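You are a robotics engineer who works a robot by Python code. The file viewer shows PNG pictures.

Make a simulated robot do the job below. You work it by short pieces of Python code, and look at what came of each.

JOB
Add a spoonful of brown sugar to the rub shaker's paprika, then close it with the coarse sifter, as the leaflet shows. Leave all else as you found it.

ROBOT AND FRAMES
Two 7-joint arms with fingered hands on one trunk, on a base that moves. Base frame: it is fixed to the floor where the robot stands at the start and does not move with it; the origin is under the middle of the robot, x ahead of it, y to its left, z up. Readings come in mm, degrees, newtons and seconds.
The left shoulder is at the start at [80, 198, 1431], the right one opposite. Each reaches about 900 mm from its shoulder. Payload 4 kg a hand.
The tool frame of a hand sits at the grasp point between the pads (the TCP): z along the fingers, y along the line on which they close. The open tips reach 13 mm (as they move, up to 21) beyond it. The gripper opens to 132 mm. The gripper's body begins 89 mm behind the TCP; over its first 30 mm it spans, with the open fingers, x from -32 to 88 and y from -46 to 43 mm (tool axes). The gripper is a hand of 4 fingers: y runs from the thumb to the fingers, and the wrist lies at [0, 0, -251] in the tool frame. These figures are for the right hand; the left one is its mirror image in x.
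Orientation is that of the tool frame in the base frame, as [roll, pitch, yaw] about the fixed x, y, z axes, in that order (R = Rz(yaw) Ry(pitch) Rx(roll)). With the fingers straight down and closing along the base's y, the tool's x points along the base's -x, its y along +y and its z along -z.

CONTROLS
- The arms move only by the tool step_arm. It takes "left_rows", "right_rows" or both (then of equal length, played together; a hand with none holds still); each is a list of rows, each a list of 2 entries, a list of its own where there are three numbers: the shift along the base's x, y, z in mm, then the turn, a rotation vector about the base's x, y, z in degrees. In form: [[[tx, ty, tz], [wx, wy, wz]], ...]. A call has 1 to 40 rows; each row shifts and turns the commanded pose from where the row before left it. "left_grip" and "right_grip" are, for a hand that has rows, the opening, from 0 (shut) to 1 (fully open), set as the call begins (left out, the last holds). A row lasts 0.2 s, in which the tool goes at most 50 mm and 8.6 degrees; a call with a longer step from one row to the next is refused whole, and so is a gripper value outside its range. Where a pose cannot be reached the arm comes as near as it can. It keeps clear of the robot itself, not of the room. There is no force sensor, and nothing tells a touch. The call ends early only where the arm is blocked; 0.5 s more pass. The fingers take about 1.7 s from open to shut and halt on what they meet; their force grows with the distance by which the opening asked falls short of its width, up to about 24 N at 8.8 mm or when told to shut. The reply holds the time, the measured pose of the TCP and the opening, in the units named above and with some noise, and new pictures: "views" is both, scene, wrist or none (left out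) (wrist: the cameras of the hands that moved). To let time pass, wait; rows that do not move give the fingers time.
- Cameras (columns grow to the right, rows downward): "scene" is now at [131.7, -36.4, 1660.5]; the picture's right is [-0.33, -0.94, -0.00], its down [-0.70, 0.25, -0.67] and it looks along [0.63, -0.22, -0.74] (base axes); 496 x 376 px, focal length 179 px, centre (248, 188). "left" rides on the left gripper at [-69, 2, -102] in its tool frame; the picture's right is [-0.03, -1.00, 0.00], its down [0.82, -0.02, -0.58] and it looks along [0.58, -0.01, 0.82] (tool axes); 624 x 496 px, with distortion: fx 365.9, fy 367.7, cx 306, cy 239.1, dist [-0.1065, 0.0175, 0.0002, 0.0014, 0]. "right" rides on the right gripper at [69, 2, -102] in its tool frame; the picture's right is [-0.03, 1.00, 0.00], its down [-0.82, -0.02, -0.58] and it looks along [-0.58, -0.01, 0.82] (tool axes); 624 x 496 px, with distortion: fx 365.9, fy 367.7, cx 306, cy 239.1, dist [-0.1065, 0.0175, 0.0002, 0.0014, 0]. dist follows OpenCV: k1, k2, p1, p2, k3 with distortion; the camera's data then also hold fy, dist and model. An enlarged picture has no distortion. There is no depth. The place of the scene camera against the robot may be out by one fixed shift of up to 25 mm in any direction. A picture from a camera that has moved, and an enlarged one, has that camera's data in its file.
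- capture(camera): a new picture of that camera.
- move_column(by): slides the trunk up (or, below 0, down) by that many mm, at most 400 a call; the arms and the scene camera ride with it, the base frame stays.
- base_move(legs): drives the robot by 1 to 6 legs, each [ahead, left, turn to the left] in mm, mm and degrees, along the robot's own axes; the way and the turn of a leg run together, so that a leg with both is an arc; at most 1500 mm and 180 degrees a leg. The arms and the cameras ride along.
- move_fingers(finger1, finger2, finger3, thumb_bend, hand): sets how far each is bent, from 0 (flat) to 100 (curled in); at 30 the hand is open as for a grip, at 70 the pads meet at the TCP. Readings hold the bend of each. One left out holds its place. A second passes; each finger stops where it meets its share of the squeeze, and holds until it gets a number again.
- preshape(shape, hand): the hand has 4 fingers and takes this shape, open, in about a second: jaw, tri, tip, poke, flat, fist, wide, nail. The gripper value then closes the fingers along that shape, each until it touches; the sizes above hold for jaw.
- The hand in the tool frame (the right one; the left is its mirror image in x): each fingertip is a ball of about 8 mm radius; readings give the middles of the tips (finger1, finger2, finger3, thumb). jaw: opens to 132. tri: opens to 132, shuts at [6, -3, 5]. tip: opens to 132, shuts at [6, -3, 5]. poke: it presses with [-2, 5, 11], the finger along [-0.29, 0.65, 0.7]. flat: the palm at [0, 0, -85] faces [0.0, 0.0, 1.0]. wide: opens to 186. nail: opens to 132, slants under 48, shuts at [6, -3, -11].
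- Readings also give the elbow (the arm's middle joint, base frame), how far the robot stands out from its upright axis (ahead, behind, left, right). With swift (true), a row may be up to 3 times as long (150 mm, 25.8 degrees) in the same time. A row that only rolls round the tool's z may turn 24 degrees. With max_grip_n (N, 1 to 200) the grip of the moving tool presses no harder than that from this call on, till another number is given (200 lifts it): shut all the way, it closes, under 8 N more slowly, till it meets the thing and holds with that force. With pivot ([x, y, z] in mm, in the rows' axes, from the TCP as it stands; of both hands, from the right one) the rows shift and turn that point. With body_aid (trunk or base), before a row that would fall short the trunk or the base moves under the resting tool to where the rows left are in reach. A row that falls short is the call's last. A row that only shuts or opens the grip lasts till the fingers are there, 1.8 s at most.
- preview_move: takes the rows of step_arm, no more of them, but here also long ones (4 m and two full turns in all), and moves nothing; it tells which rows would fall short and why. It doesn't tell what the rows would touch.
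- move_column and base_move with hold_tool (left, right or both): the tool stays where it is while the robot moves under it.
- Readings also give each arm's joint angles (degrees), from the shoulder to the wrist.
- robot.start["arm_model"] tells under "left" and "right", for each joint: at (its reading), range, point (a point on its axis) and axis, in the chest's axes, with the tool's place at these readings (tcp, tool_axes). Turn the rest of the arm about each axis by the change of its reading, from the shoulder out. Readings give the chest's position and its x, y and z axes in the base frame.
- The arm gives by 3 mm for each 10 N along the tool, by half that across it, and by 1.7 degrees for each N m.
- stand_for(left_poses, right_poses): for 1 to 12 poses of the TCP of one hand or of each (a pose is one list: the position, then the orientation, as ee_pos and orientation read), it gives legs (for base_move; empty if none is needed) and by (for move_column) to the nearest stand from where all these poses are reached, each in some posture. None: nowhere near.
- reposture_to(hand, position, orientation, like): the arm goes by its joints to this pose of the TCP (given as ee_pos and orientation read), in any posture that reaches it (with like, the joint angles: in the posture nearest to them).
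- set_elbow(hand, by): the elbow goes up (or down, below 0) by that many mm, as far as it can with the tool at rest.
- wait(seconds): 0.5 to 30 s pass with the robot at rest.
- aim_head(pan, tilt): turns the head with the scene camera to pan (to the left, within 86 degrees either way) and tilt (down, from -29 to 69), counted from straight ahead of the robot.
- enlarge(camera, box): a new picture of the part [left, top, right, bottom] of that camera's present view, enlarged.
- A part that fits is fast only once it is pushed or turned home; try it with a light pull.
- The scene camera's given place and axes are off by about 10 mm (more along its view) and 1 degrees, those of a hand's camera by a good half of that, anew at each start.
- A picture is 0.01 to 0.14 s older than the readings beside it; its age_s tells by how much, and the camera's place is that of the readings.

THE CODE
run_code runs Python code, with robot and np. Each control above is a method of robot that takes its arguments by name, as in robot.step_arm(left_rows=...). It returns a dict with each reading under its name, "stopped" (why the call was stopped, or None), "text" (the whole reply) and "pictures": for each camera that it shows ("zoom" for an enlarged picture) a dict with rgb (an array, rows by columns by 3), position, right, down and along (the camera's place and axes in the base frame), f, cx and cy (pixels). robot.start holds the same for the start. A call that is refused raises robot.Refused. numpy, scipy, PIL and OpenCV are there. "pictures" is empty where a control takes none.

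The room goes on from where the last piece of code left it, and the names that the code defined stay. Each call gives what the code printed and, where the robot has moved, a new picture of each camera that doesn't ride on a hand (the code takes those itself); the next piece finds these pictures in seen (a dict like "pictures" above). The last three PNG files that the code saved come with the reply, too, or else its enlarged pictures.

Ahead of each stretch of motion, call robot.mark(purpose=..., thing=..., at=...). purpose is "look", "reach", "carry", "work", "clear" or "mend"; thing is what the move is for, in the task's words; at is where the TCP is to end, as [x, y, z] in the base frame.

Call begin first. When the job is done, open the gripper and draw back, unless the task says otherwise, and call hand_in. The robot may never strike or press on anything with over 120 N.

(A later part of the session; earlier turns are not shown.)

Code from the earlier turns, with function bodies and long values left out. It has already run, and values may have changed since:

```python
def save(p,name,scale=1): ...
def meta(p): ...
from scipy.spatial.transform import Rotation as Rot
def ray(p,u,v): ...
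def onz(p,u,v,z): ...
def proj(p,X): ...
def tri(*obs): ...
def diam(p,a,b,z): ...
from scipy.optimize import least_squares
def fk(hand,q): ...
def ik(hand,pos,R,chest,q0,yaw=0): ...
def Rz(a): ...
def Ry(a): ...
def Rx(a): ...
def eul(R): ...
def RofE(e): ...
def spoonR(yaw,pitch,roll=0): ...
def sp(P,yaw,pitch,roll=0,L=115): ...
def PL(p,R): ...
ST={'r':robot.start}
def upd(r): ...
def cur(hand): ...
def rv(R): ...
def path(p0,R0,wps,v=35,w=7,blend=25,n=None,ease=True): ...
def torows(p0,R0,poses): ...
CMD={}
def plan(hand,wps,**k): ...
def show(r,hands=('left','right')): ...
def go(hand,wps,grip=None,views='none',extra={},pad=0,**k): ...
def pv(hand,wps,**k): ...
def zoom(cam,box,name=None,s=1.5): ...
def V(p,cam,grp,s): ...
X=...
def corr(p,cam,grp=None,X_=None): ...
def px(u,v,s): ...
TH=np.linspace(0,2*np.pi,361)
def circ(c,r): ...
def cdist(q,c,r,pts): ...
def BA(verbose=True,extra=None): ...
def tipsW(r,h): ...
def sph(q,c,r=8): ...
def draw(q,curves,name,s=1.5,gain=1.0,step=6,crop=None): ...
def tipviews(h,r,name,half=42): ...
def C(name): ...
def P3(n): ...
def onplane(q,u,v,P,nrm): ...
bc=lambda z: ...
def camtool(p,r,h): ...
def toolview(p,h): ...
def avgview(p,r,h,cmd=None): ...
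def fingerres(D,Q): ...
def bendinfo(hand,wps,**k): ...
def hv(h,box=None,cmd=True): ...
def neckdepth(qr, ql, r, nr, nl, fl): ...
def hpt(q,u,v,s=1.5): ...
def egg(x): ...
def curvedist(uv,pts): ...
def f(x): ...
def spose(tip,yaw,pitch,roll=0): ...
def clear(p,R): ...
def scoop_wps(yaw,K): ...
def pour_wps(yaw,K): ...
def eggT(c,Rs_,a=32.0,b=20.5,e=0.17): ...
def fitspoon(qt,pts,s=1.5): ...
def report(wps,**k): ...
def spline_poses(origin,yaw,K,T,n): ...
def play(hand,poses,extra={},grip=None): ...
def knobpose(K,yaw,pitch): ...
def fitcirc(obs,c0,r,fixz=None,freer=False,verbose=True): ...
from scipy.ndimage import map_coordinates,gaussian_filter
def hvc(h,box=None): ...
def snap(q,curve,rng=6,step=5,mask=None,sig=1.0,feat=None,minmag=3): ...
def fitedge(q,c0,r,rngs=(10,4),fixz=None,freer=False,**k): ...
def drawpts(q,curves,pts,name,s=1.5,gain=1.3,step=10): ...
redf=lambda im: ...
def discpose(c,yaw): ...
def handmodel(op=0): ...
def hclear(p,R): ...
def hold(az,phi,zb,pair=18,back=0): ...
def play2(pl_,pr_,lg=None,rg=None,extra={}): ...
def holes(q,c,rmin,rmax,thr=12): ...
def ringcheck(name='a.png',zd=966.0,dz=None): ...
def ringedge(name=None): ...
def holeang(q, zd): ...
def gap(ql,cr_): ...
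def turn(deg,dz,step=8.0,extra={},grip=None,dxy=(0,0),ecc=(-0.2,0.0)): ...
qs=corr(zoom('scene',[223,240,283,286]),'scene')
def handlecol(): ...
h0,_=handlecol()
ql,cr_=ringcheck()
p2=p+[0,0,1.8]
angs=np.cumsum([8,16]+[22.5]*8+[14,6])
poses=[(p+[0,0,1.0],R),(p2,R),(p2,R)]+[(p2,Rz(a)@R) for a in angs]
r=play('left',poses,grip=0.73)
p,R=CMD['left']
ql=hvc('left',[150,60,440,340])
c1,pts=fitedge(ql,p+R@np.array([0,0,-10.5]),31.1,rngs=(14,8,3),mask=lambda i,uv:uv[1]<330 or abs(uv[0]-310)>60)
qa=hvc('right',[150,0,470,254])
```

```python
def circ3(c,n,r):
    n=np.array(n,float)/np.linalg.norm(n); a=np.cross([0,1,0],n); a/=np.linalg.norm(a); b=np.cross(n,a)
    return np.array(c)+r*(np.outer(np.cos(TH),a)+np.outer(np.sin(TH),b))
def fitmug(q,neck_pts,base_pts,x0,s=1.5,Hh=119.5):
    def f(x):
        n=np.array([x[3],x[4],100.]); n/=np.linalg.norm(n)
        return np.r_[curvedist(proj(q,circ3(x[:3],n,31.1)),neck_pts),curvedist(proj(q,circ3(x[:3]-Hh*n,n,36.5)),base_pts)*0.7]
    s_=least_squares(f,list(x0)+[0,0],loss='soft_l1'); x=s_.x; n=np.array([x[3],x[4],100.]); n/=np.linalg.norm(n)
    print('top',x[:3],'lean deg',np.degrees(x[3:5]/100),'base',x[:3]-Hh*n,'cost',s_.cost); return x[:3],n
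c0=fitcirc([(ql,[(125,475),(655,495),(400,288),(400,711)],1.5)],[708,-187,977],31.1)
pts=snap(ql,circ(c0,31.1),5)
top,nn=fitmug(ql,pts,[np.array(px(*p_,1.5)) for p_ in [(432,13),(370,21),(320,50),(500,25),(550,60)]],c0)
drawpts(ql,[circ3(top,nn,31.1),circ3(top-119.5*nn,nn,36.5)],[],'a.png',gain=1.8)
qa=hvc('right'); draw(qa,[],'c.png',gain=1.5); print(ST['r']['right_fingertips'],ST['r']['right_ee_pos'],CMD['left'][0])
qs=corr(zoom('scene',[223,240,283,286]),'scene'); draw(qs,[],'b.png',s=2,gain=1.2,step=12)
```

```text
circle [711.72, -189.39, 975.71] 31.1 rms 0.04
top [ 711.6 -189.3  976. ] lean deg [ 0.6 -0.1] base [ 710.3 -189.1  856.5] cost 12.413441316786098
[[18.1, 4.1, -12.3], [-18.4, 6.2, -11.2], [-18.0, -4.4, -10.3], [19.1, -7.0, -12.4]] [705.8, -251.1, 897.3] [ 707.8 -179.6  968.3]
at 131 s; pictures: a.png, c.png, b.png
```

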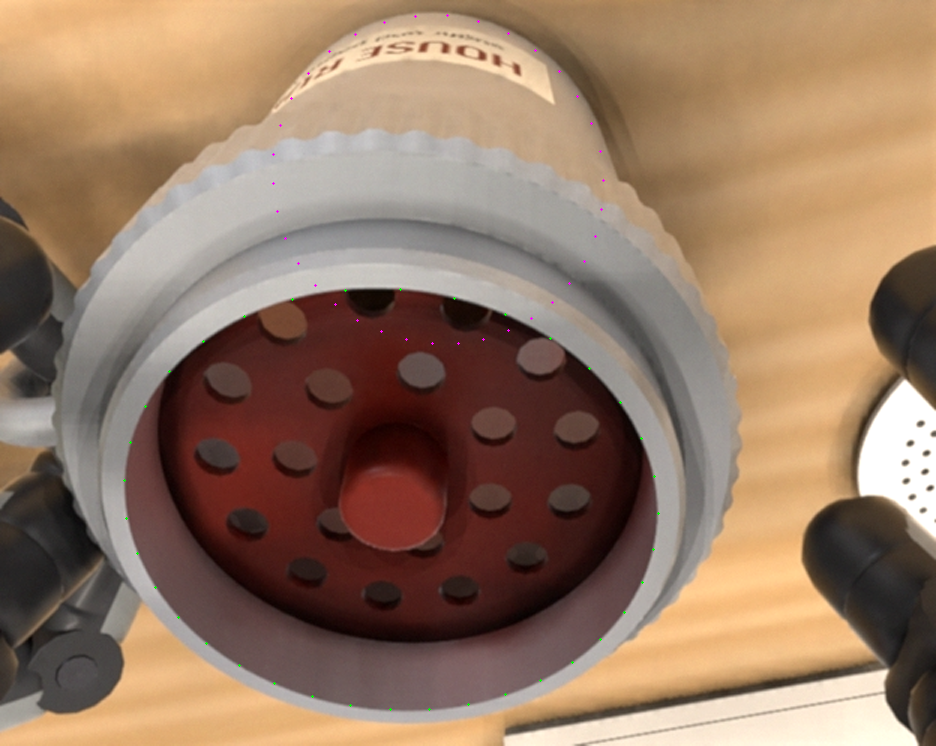

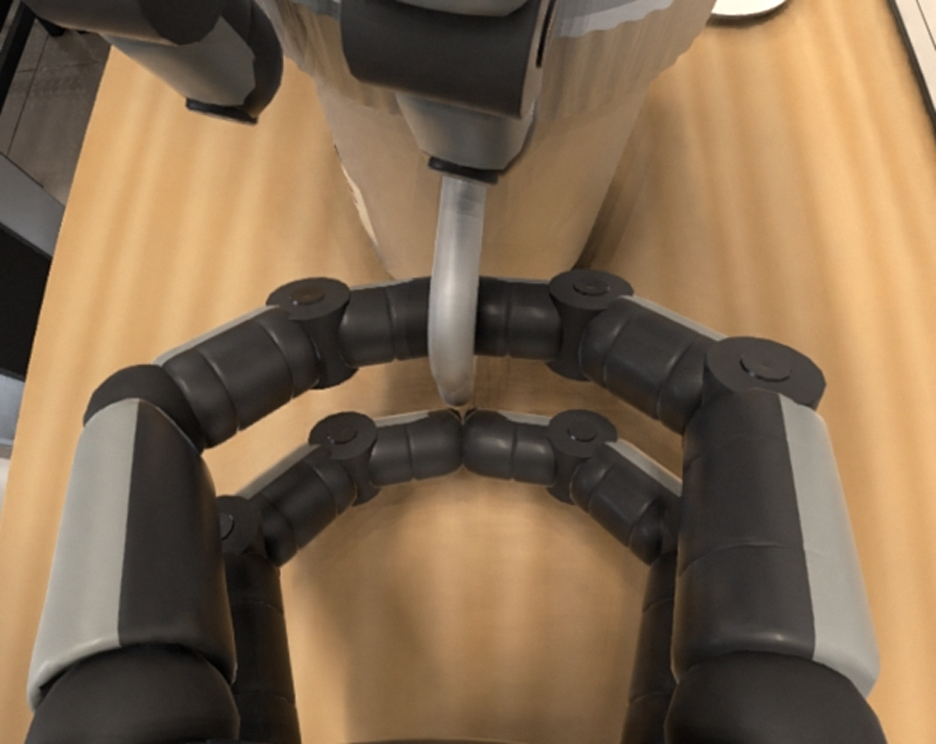

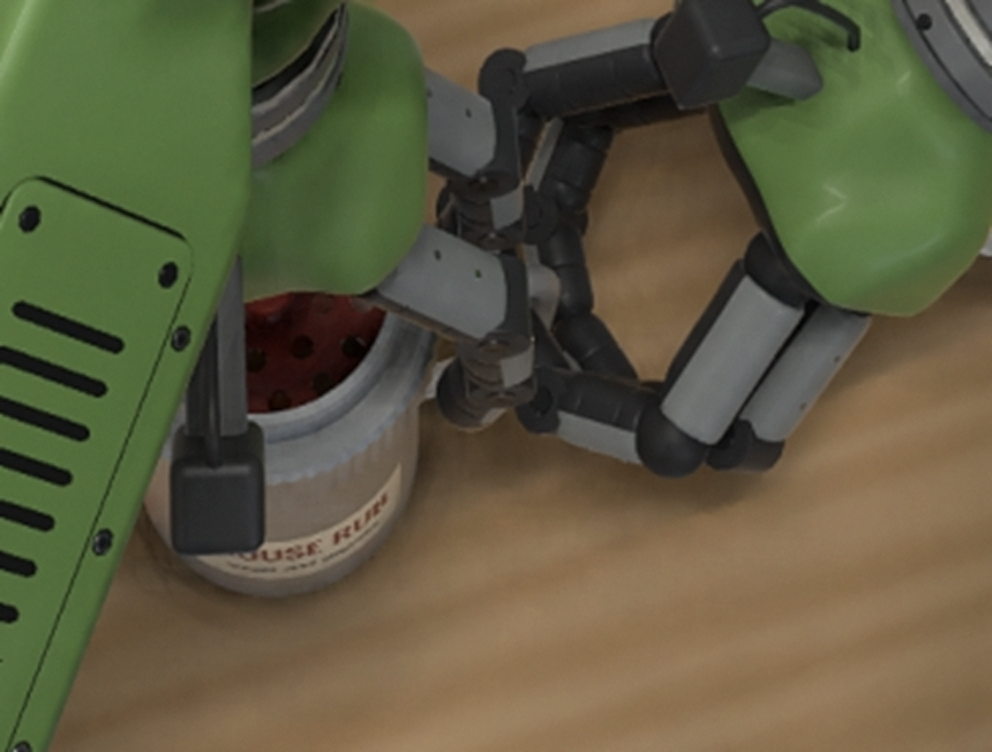

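```python
pL,RL=CMD['left']; pR,RR=CMD['right']
robot.mark(purpose='mend',thing='rub shaker (centre on the ring, free the handle)',at=[711.6,-189.3,966])
PL_=np.array([711.6,-189.3,pL[2]-2.0]); PR_=pR+[-0.5,-2.3,0]
r=play2([(pL+(PL_-pL)*t,RL) for t in (0.25,0.65,0.9,1)],[(pR+(PR_-pR)*t,RR) for t in (0.25,0.65,0.9,1)],rg=0.17); print(r['right_fingertips'])
p,R=CMD['left']; ql=hvc('left',[150,60,440,340])
c1,pts=fitedge(ql,p+R@np.array([0,0,-10.5]),31.1,rngs=(14,8,3)); drawpts(ql,[circ(c1,31.1)],[],'a.png',gain=1.8); print(R.T@(c1-p))
qa=hvc('right',[150,30,470,284]); draw(qa,[],'c.png',gain=1.5)
```

```text
t 131.9 stopped None chest [317.5, -89.9, 1432.4]
left [712.2, -189.0, 970.2] [-179.9, 0.3, -17.9] w 96.6 q [-43.3, -2.3, 43.2, 67.0, 127.1, 138.6, 62.4] elb [489.9, 17.0, 1162.0]
right [705.7, -253.8, 899.5] [179.9, -52.0, 90.1] w 21.5 q [28.1, -25.7, 71.7, 24.4, 86.4, -121.5, 8.7] elb [461.8, -320.8, 1188.8]
  err left [0.6 0.3 3.9] [0.2 0.3 0.1]
  err right [ 1.8 -0.9 -1. ] [ 0.  -0.1  0. ]
[[17.9, 19.2, -10.9], [-17.8, 19.2, -11.0], [-18.2, -19.1, -11.1], [19.7, -19.0, -11.5]]
edge fit [713.44, -190.24, 975.92] 31.1 n 72 inliers 72
[ 2.   0.3 -9.6]
at 132 s; pictures: scene, a.png, c.png
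```

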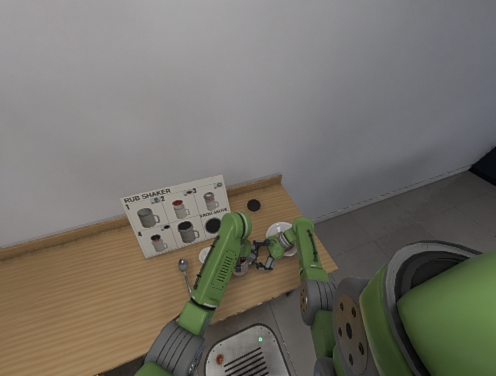

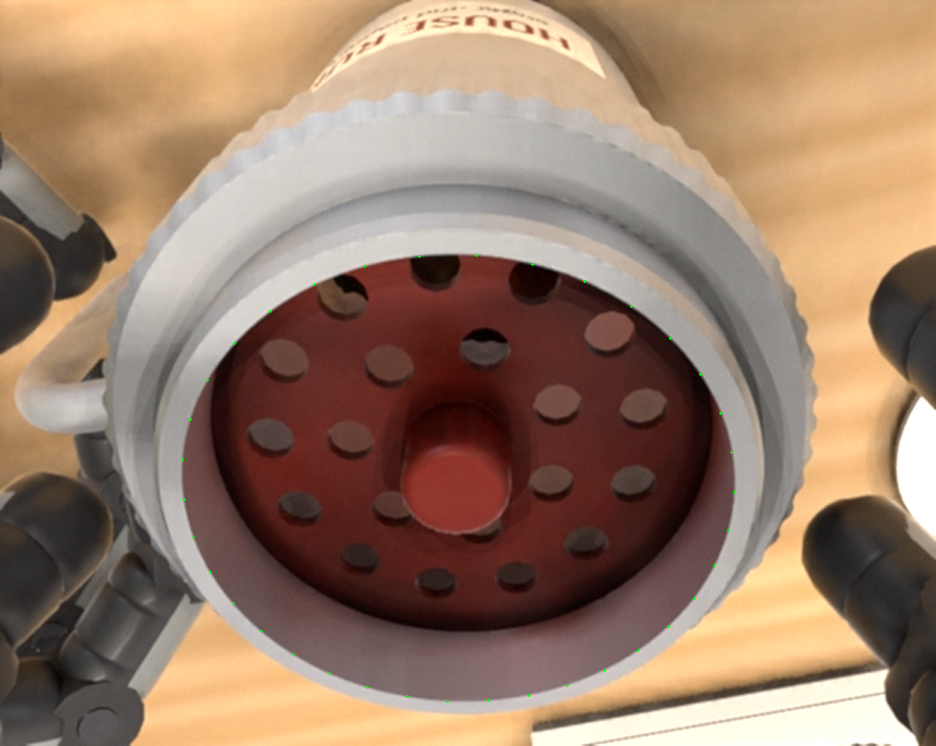

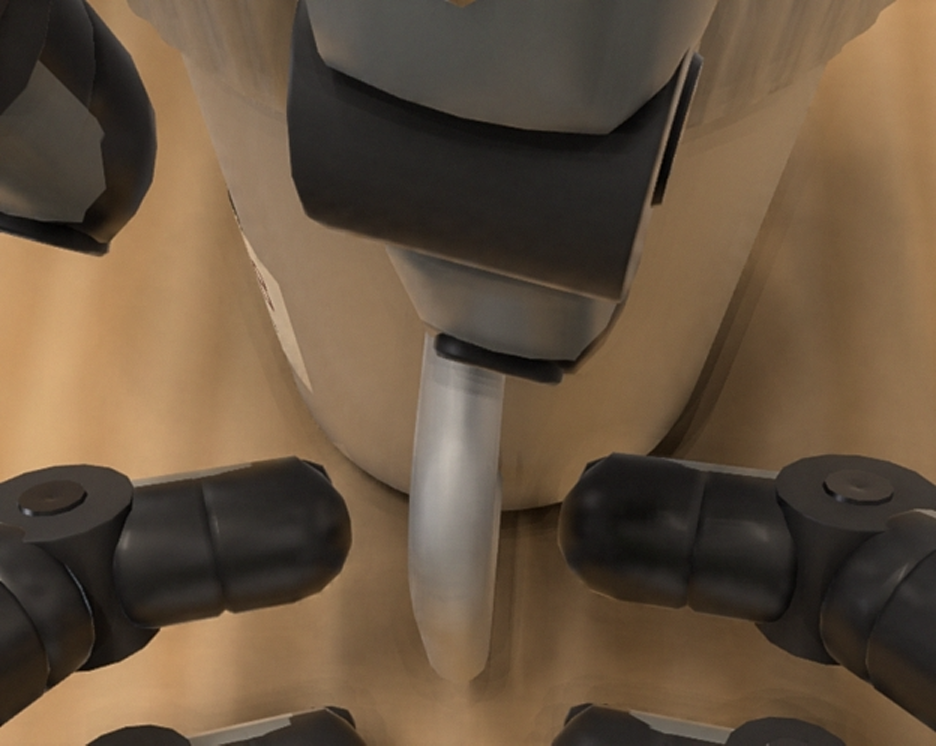

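```python
p,R=CMD['left']; d=c1-(p+R@np.array([-0.3,0,-11.3])); p=p+[0,0,3.7]; CMD['left']=(p,R); P=p+d; print(d)
r=play('left',[(p+d*0.6,R),(P,R)]+[(P,R)]*3,grip=0,extra=dict(max_grip_n=14)); print(r['left_fingertips'])
dd=np.array([-3.5,10.0,0])
robot.mark(purpose='mend',thing='rub shaker (slide it back to its place)',at=[float(x) for x in P+dd])
r=play('left',[(P+dd*t,R) for t in (0.15,0.5,0.85,1)])
ql,cr_=ringcheck(); draw(ql,[circ(cr_,X['gri'])],'a.png',gain=1.8,step=10)
qa=hvc('right',[150,30,470,284]); draw(qa,[],'c.png',gain=1.5)
qs=corr(zoom('scene',[223,240,283,286]),'scene'); draw(qs,[],'b.png',s=2,gain=1.2,step=12)
```

```text
[ 2.1 -1.  -1.7]
t 133.3 stopped None chest [317.6, -90.0, 1432.5]
left [712.7, -189.0, 967.8] [-179.9, 0.3, -17.9] w 76.7 q [-43.2, -1.5, 42.4, 66.6, 127.6, 137.8, 62.9] elb [490.7, 15.0, 1162.1]
  err [-1.   1.3 -0.5] [0.2 0.3 0.1] rows 5
[[-17.3, 45.7, 6.4], [18.6, 43.3, 5.1], [17.6, -45.2, 4.6], [-18.4, -47.6, 6.4]]
t 134.4 stopped None chest [317.9, -89.9, 1432.4]
left [711.5, -179.4, 967.1] [-180.0, 0.3, -17.9] w 72.1 q [-42.4, -3.6, 43.6, 67.9, 127.0, 138.7, 61.5] elb [489.1, 21.9, 1160.3]
  err [ 1.3  0.9 -1.2] [0.1 0.3 0.1] rows 4
edge fit [709.52, -179.29, 980.07] 31.1 n 72 inliers 72
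 ring in tool [ -1.   -0.8 -11.8]
at 134 s; pictures: scene, a.png, c.png, b.png
```

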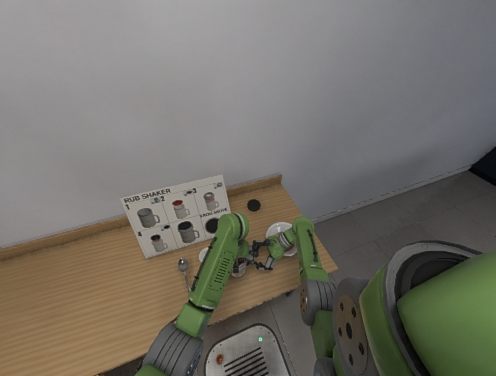

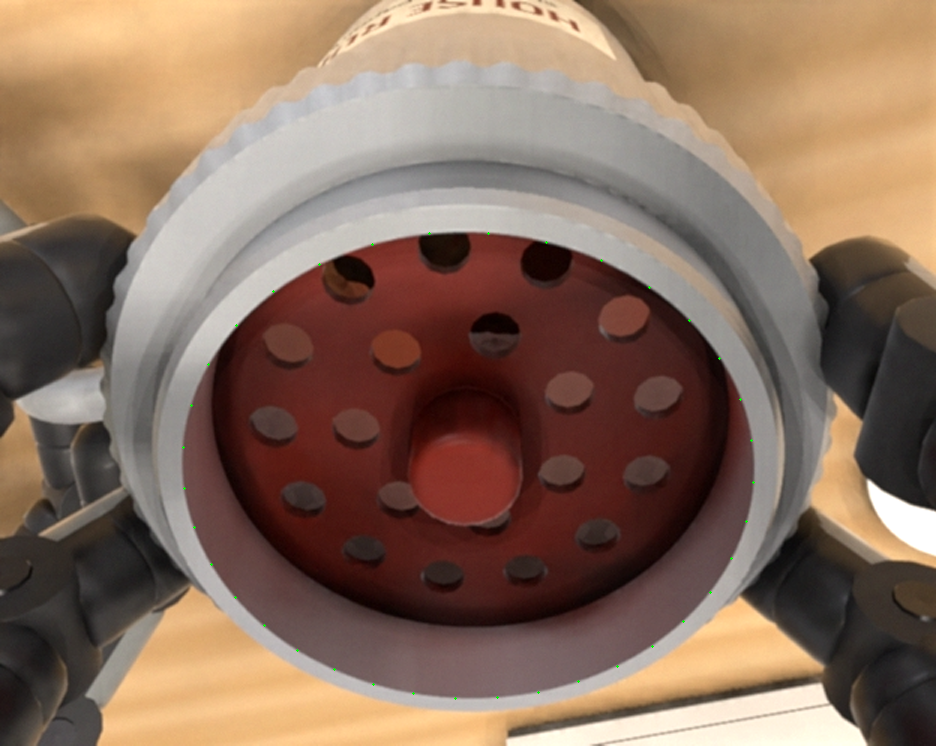

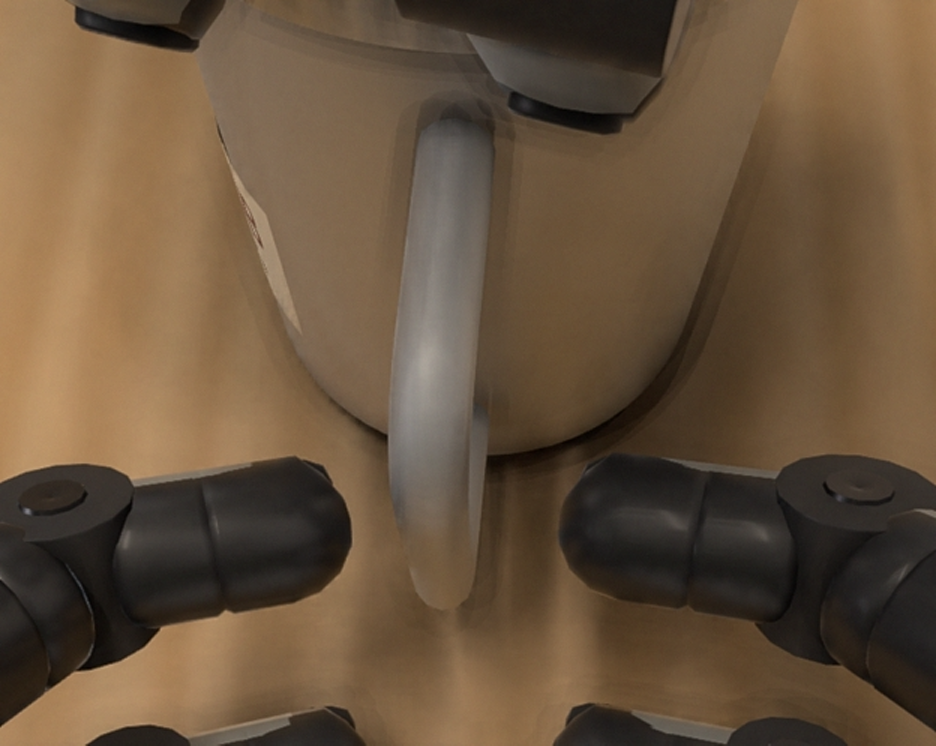

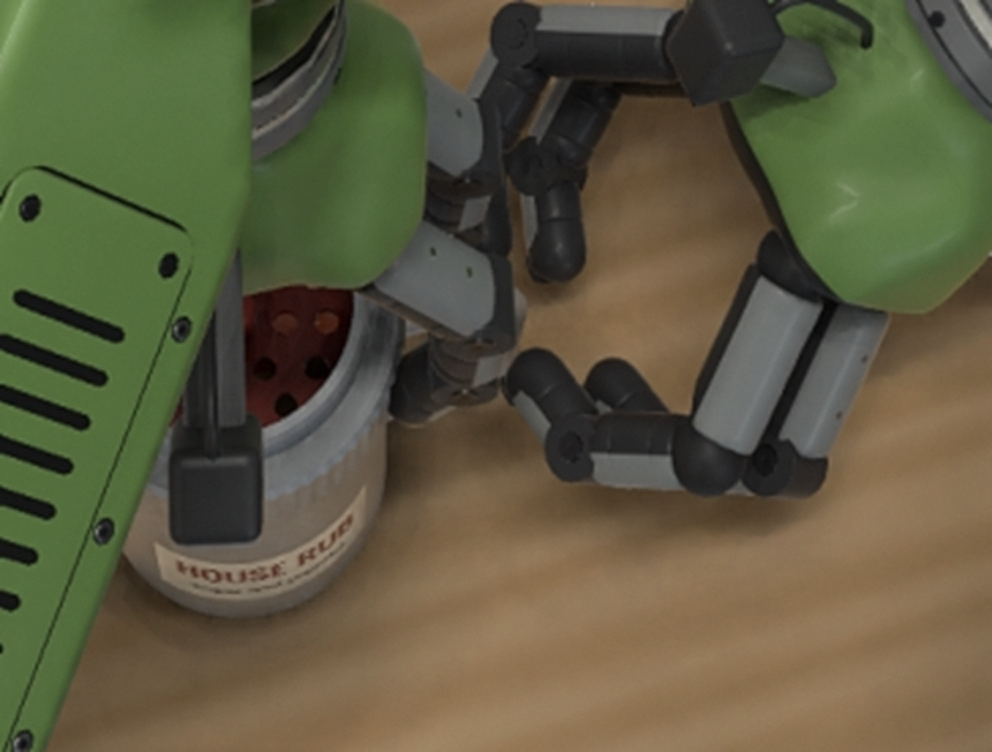

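```python
p,R=CMD['right']
robot.mark(purpose='reach',thing="rub shaker's handle",at=[float(x) for x in p+[-0.8,1.5,0]])
r=play('right',[(p+[-0.4,0.8,0],R),(p+[-0.8,1.5,0],R),(p+[-0.8,1.5,0],R)],grip=0.045); print(r['right_fingertips'])
h0,qa=handlecol(); print('handle col',h0); draw(qa,[],'b.png',gain=1.5)
robot.mark(purpose='work',thing='ring (screw it tight)',at=[710,-180,966])
r=turn(-50,-1.2,ecc=(-0.5,-0.4)); h1,qa=handlecol(); print('handle col',h1,r['right_fingertips'],r['right_ee_pos'],r['left_fingertips'])
draw(qa,[],'c.png',gain=1.5); ql,cr_=ringcheck(); draw(ql,[circ(cr_,X['gri'])],'a.png',gain=1.8,step=10)
```

```text
t 136.1 stopped None chest [317.8, -90.1, 1432.4]
right [705.5, -253.3, 900.0] [179.8, -52.0, 90.2] w 4.4 q [28.1, -26.0, 71.9, 24.5, 86.4, -121.5, 8.8] elb [459.5, -322.1, 1189.6]
  err [ 2.4 -1.9 -0.5] [ 0.  -0.1  0. ] rows 3
[[18.0, 9.1, -12.1], [-18.5, 7.2, -13.6], [-17.6, -7.5, -12.3], [18.9, -11.0, -11.5]]
handle col 294.0
t 138.4 stopped None chest [317.4, -90.1, 1432.5]
left [708.6, -179.6, 965.7] [-179.9, 0.3, -67.5] w 72.1 q [-42.7, -6.8, 50.3, 62.5, 129.6, 134.7, 14.8] elb [487.8, 25.4, 1167.1]
  err [-1.1  0.8 -1.4] [0.3 0.  0.5] rows 8
handle col 301.5 [[19.0, 11.3, -10.1], [-17.9, 10.6, -11.5], [-17.0, -10.5, -11.0], [18.9, -11.0, -11.5]] [704.7, -252.2, 899.8] [[-18.6, 42.8, 6.3], [18.6, 41.4, 5.4], [17.6, -43.8, 4.3], [-19.2, -45.7, 5.1]]
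edge fit [710.08, -179.15, 979.07] 31.1 n 72 inliers 72
 ring in tool [ -1.   -0.8 -12. ]
at 138 s; pictures: scene, b.png, c.png, a.png
```

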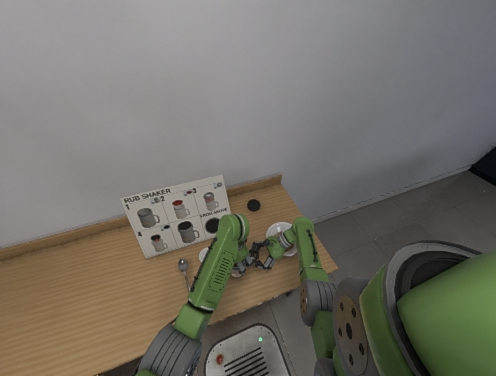

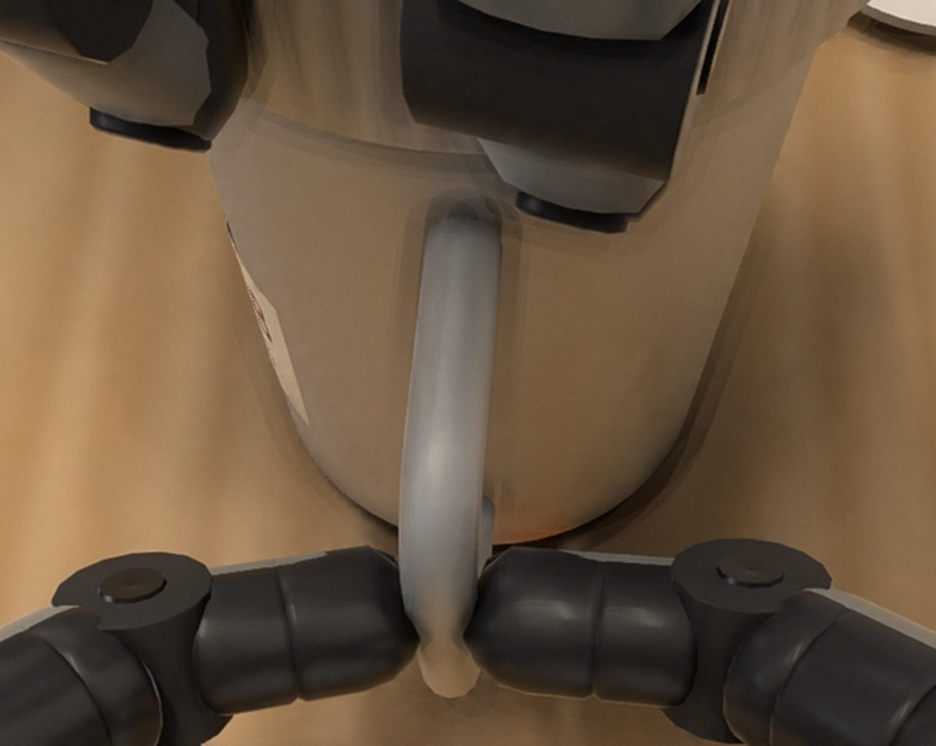

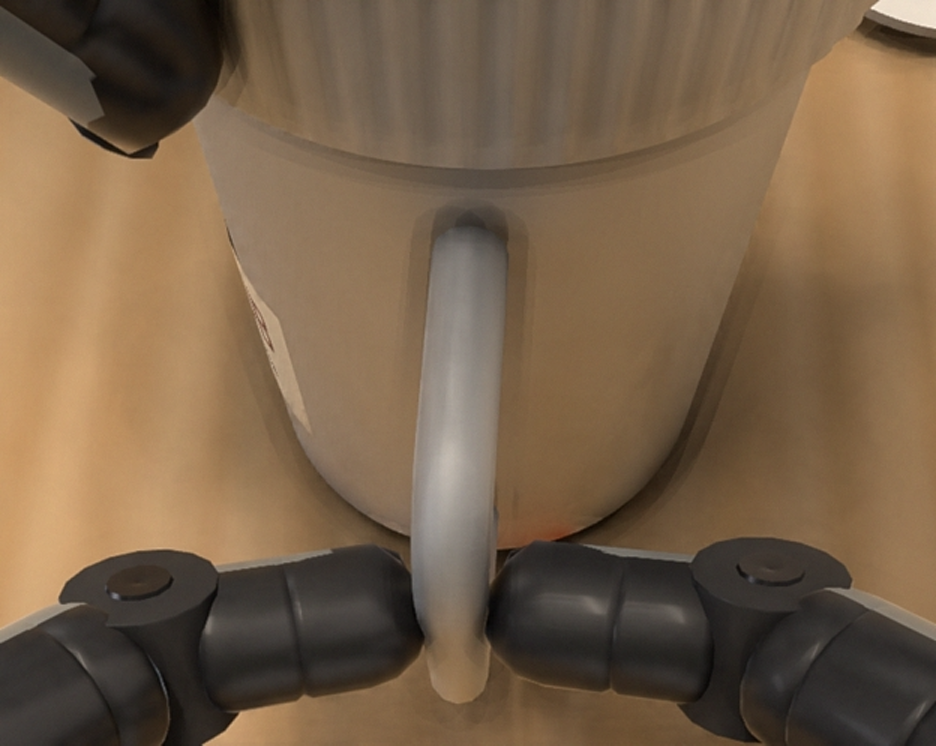

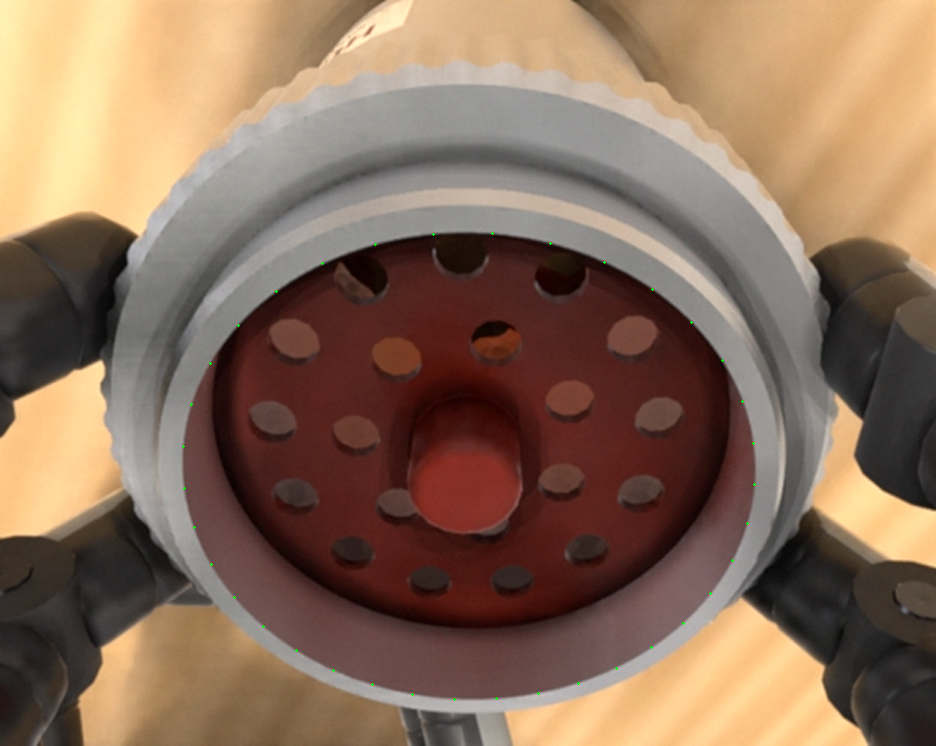

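```python
h0=h1
for k in range(4):
    r=turn(-40,-0.35,ecc=(-0.5,-0.4)); h1,qa=handlecol(); print('handle col',h1,r['right_fingertips'],r['right_ee_pos'],r['left_fingertips'])
    if r['stopped'] or abs(h1-h0)>13: break
draw(qa,[],'c.png',gain=1.5); ql,cr_=ringcheck(); draw(ql,[circ(cr_,X['gri'])],'a.png',gain=1.8,step=10)
```

```text
t 139.9 stopped None chest [316.8, -90.3, 1432.4]
left [710.3, -178.7, 965.9] [180.0, 0.2, -107.8] w 71.9 q [-42.4, -9.1, 55.5, 57.8, 132.0, 131.4, -23.3] elb [484.6, 26.6, 1178.7]
  err [ 1.   1.4 -0.9] [ 0.2 -0.1  0.2] rows 6
handle col 302.0 [[18.2, 11.7, -10.6], [-17.9, 10.6, -11.5], [-17.0, -10.5, -11.0], [17.6, -10.7, -10.4]] [704.6, -251.9, 900.1] [[-18.6, 42.8, 6.3], [18.6, 41.4, 5.4], [17.6, -43.8, 4.3], [-19.2, -45.7, 5.1]]
t 141.5 stopped None chest [316.9, -91.1, 1433.2]
left [710.2, -179.0, 965.8] [-180.0, 0.3, -147.7] w 71.9 q [-42.6, -12.1, 62.8, 51.2, 134.5, 127.1, -60.3] elb [480.2, 29.1, 1189.0]
  err [ 1.   0.7 -0.6] [ 0.2 -0.3  0.3] rows 6
handle col 299.5 [[18.2, 11.7, -10.6], [-17.9, 10.6, -11.5], [-17.0, -10.5, -11.0], [18.7, -11.3, -10.0]] [703.3, -252.8, 899.5] [[-18.6, 42.8, 6.3], [18.6, 41.4, 5.4], [17.6, -43.8, 4.3], [-19.2, -45.7, 5.1]]
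t 143.2 stopped None chest [315.7, -90.3, 1433.5]
left [713.6, -179.8, 968.9] [179.9, 1.2, 173.9] w 71.7 q [-42.4, -13.7, 67.4, 46.8, 136.2, 123.7, -97.0] elb [481.5, 29.3, 1198.0]
  err [ 4.2 -0.5  2.8] [-0.  -1.2  1.9] rows 6
handle col 279.95454545454544 [[18.2, 11.7, -10.6], [-17.9, 10.6, -11.5], [-17.0, -10.5, -11.0], [18.9, -16.4, -7.4]] [698.4, -251.3, 898.7] [[-17.5, 43.9, 5.2], [18.1, 39.7, 5.1], [17.6, -43.8, 4.3], [-21.7, -46.0, 4.4]]
edge fit [708.64, -179.72, 975.62] 31.1 n 50 inliers 36
 ring in tool [ 0.7 -0.5 -9.5]
at 143 s; pictures: scene, c.png, a.png
```

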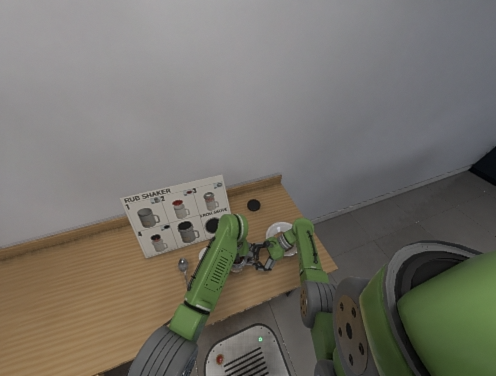

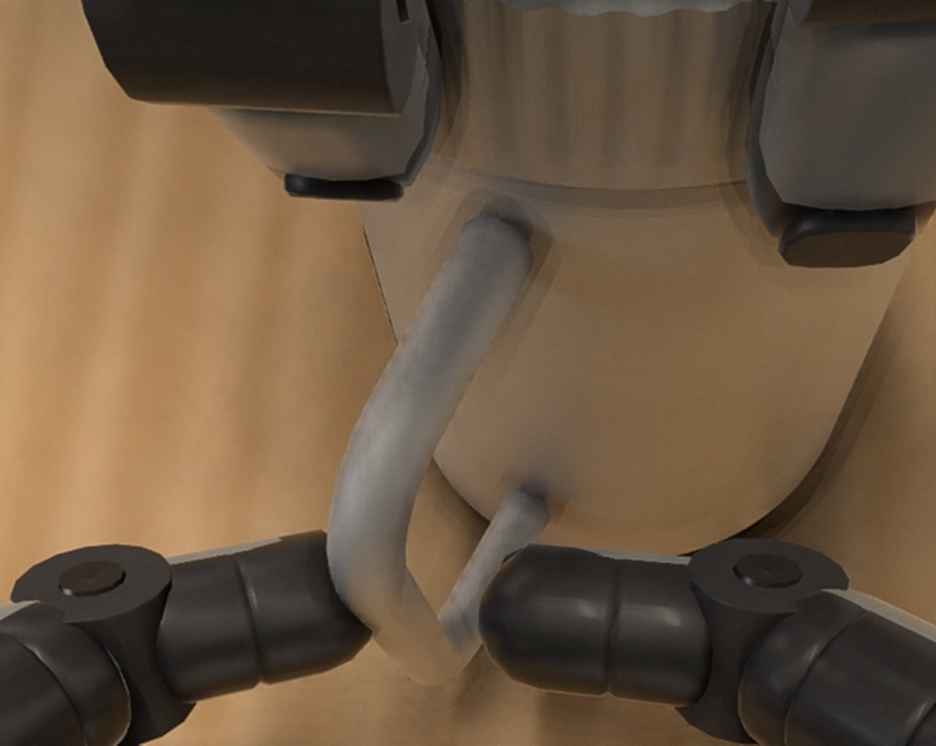

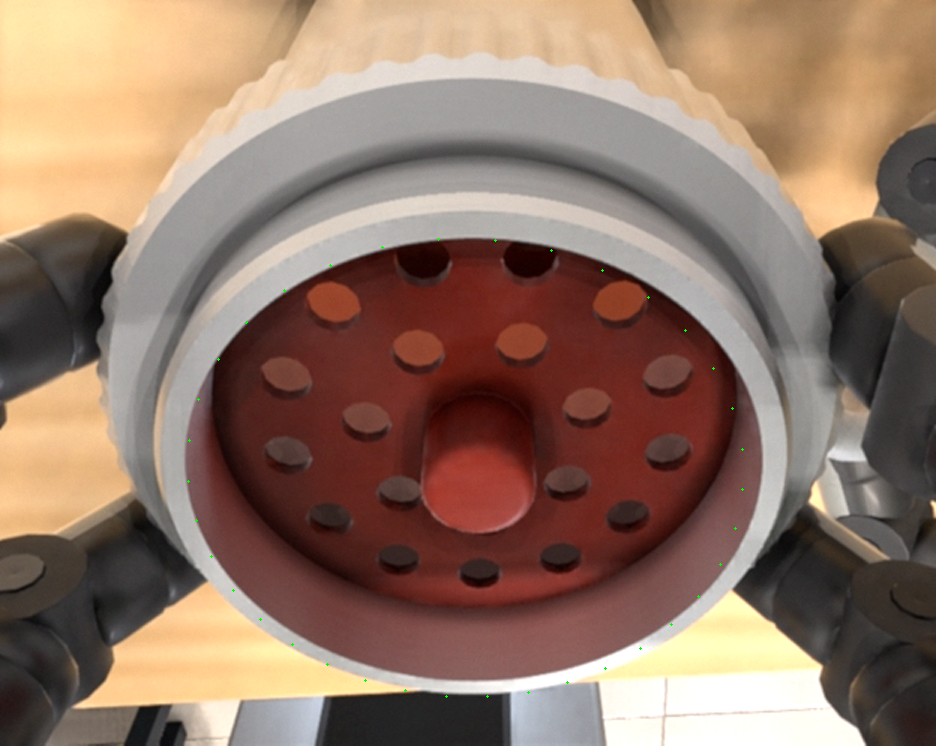

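```python
robot.mark(purpose='work',thing='ring (ease off, now that it is tight)',at=[709.4,-179.3,966])
r=turn(18,0,step=5,ecc=(-0.5,-0.4)); h1,qa=handlecol(); print('handle col',h1,r['right_fingertips'],r['right_ee_pos'],r['left_fingertips'])
draw(qa,[],'c.png',gain=1.5); ql=hvc('left',[150,20,440,340]); draw(ql,[],'a.png',gain=1.8,step=10)
qs=corr(zoom('scene',[218,240,283,289]),'scene'); draw(qs,[],'b.png',s=2,gain=1.2,step=12)
```

```text
t 144.9 stopped None chest [317.8, -91.0, 1434.0]
left [711.5, -179.0, 967.7] [-179.7, 0.5, -169.6] w 71.2 q [-42.4, -13.2, 65.2, 49.3, 135.5, 125.6, -81.4] elb [481.5, 29.9, 1193.9]
  err [2.2 0.5 1.6] [-0.2 -0.5  0.4] rows 5
handle col 323.0 [[18.7, 13.4, -9.9], [-17.9, 10.6, -11.5], [-17.0, -10.5, -11.0], [19.2, -6.6, -13.2]] [703.4, -253.1, 898.3] [[-18.6, 45.1, 4.8], [18.2, 40.9, 6.5], [18.3, -42.9, 5.6], [-19.0, -46.1, 5.3]]
at 145 s; pictures: scene, c.png, a.png, b.png
```

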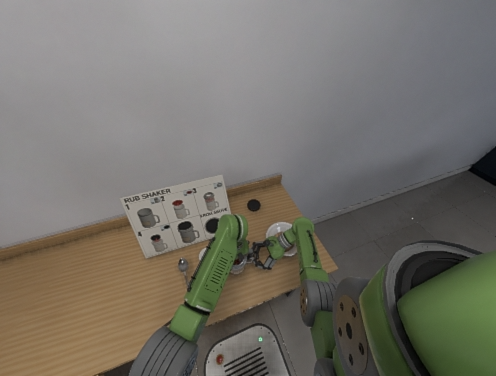

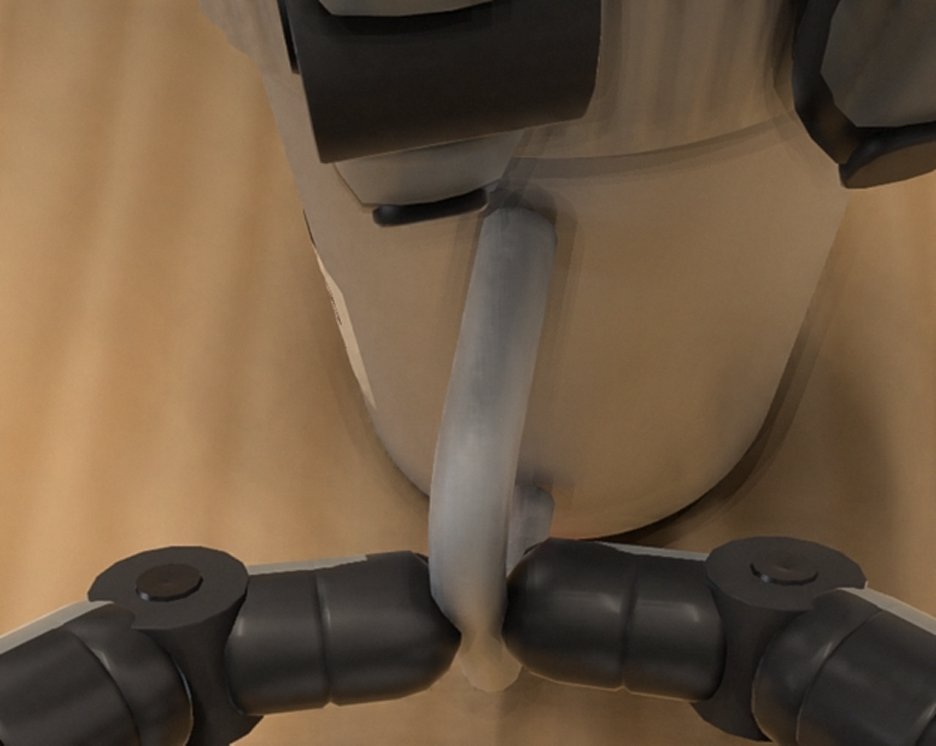

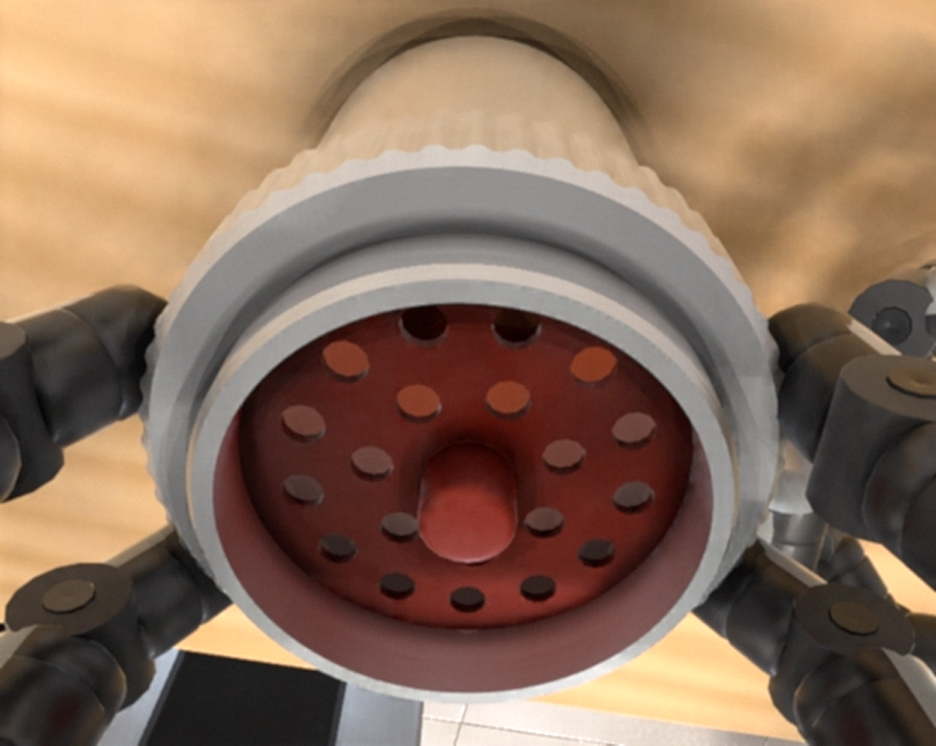

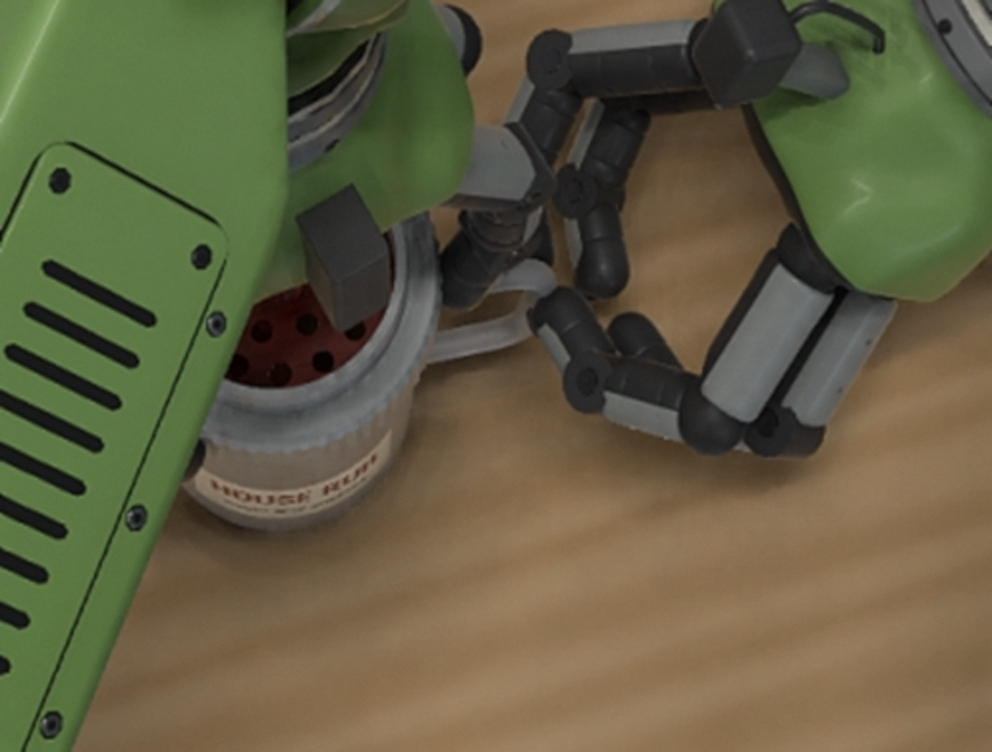

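```python
c0=fitcirc([(ql,[(215,490),(712,490),(465,303),(465,690)],1.5)],[709,-179,978],31.1)
npts=[np.array(px(*p_,1.5)) for p_ in [(215,490),(712,490),(465,303),(465,690),(290,358),(640,358),(290,637),(640,637)]]
top,nn=fitmug(ql,npts,[np.array(px(*p_,1.5)) for p_ in [(472,36),(410,50),(350,98),(540,52),(597,100)]],c0,Hh=118.5)
pts=snap(ql,circ3(top,nn,31.1),4); top,nn=fitmug(ql,pts,[np.array(px(*p_,1.5)) for p_ in [(472,36),(410,50),(350,98),(540,52),(597,100)]],c0,Hh=118.5)
drawpts(ql,[circ3(top,nn,31.1),circ3(top-118.5*nn,nn,36.5)],[],'a.png',gain=1.8); print(CMD['left'][0])
```

```text
circle [709.96, -179.5, 976.15] 31.1 rms 0.64
top [ 711.1 -179.6  978.3] lean deg [-4.5 -1.3] base [ 720.4 -177.   860.2] cost 3.339968221286188
top [ 711.1 -179.2  978.5] lean deg [-4.3 -0.9] base [ 720.  -177.4  860.4] cost 7.386913928299618
[ 709.3 -179.5  966.1]
at 145 s; pictures: a.png
```

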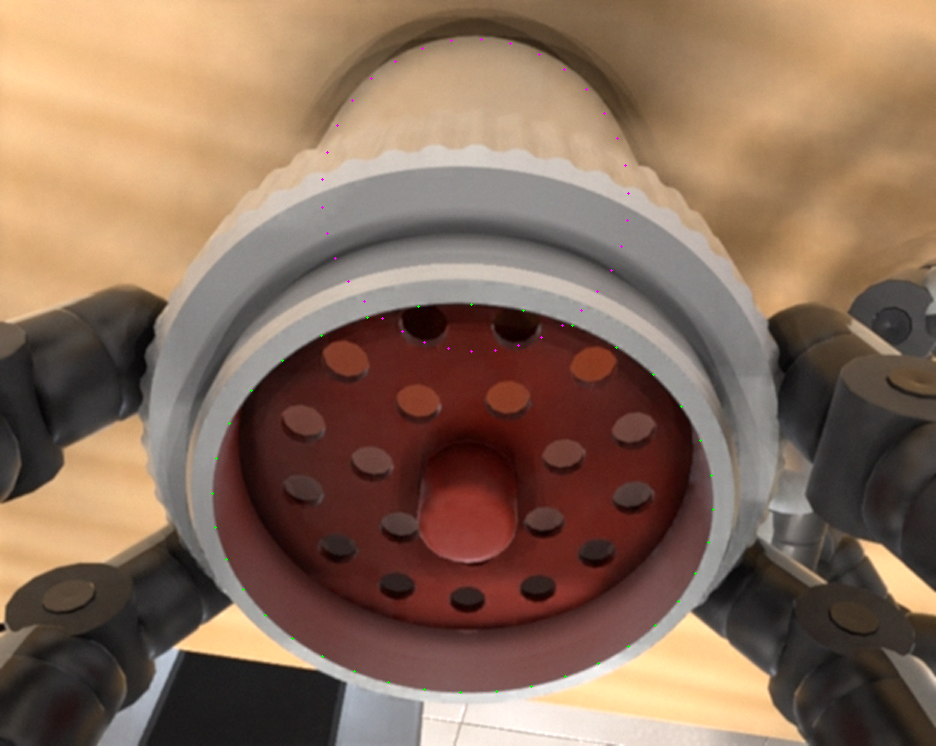

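```python
pL,RL=CMD['left']; pR,RR=CMD['right']
piv=np.array([683.7,-177.4,857.7]); w=np.array([-0.9,4.3,0])
robot.mark(purpose='mend',thing='rub shaker (stand it upright)',at=[718,-178,963])
pl_=[]
for t in (0,0.2,0.55,0.85,1):
    D=Rot.from_rotvec(np.radians(w*t)).as_matrix(); pl_.append((piv+D@(pL-piv)+[0,0,0.8*t],D@RL))
r=play2(pl_,[(pR+np.array([3,-1,0])*t,RR) for t in (0,0.2,0.55,0.85,1)],rg=0.24)
robot.mark(purpose='clear',thing='ring',at=[718,-178,1005])
r=upd(robot.step_arm(left_rows=[[[0,0,0],[0,0,0]]],left_grip=0.76,views='none')); show(r,['left'])
ql=hvc('left',[150,20,440,340]); draw(ql,[],'a.png',gain=1.8)
qa=hvc('right',[150,0,470,254]); draw(qa,[],'c.png',gain=1.5)
```

```text
t 147.0 stopped None chest [316.8, -90.1, 1433.0]
left [715.7, -176.5, 966.7] [-179.7, -3.9, -170.1] w 70.9 q [-39.8, -9.0, 63.9, 44.9, 137.7, 127.8, -85.3] elb [497.2, 23.7, 1200.8]
right [705.7, -253.1, 899.4] [179.8, -51.9, 90.2] w 32.0 q [27.9, -25.0, 71.3, 24.1, 86.3, -121.2, 8.7] elb [460.0, -322.3, 1191.5]
  err left [-1.7  1.3  2. ] [-0.1 -0.5 -0.1]
  err right [-0.4 -0.7 -1.1] [-0.1 -0.1  0. ]
t 148.5 stopped None chest [318.6, -91.7, 1433.2]
left [717.6, -177.4, 961.9] [-180.0, -4.0, -169.9] w 97.2 q [-39.7, -8.9, 63.5, 44.8, 137.8, 127.6, -84.9] elb [496.8, 23.7, 1199.8]
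at 149 s; pictures: scene, a.png, c.png
```

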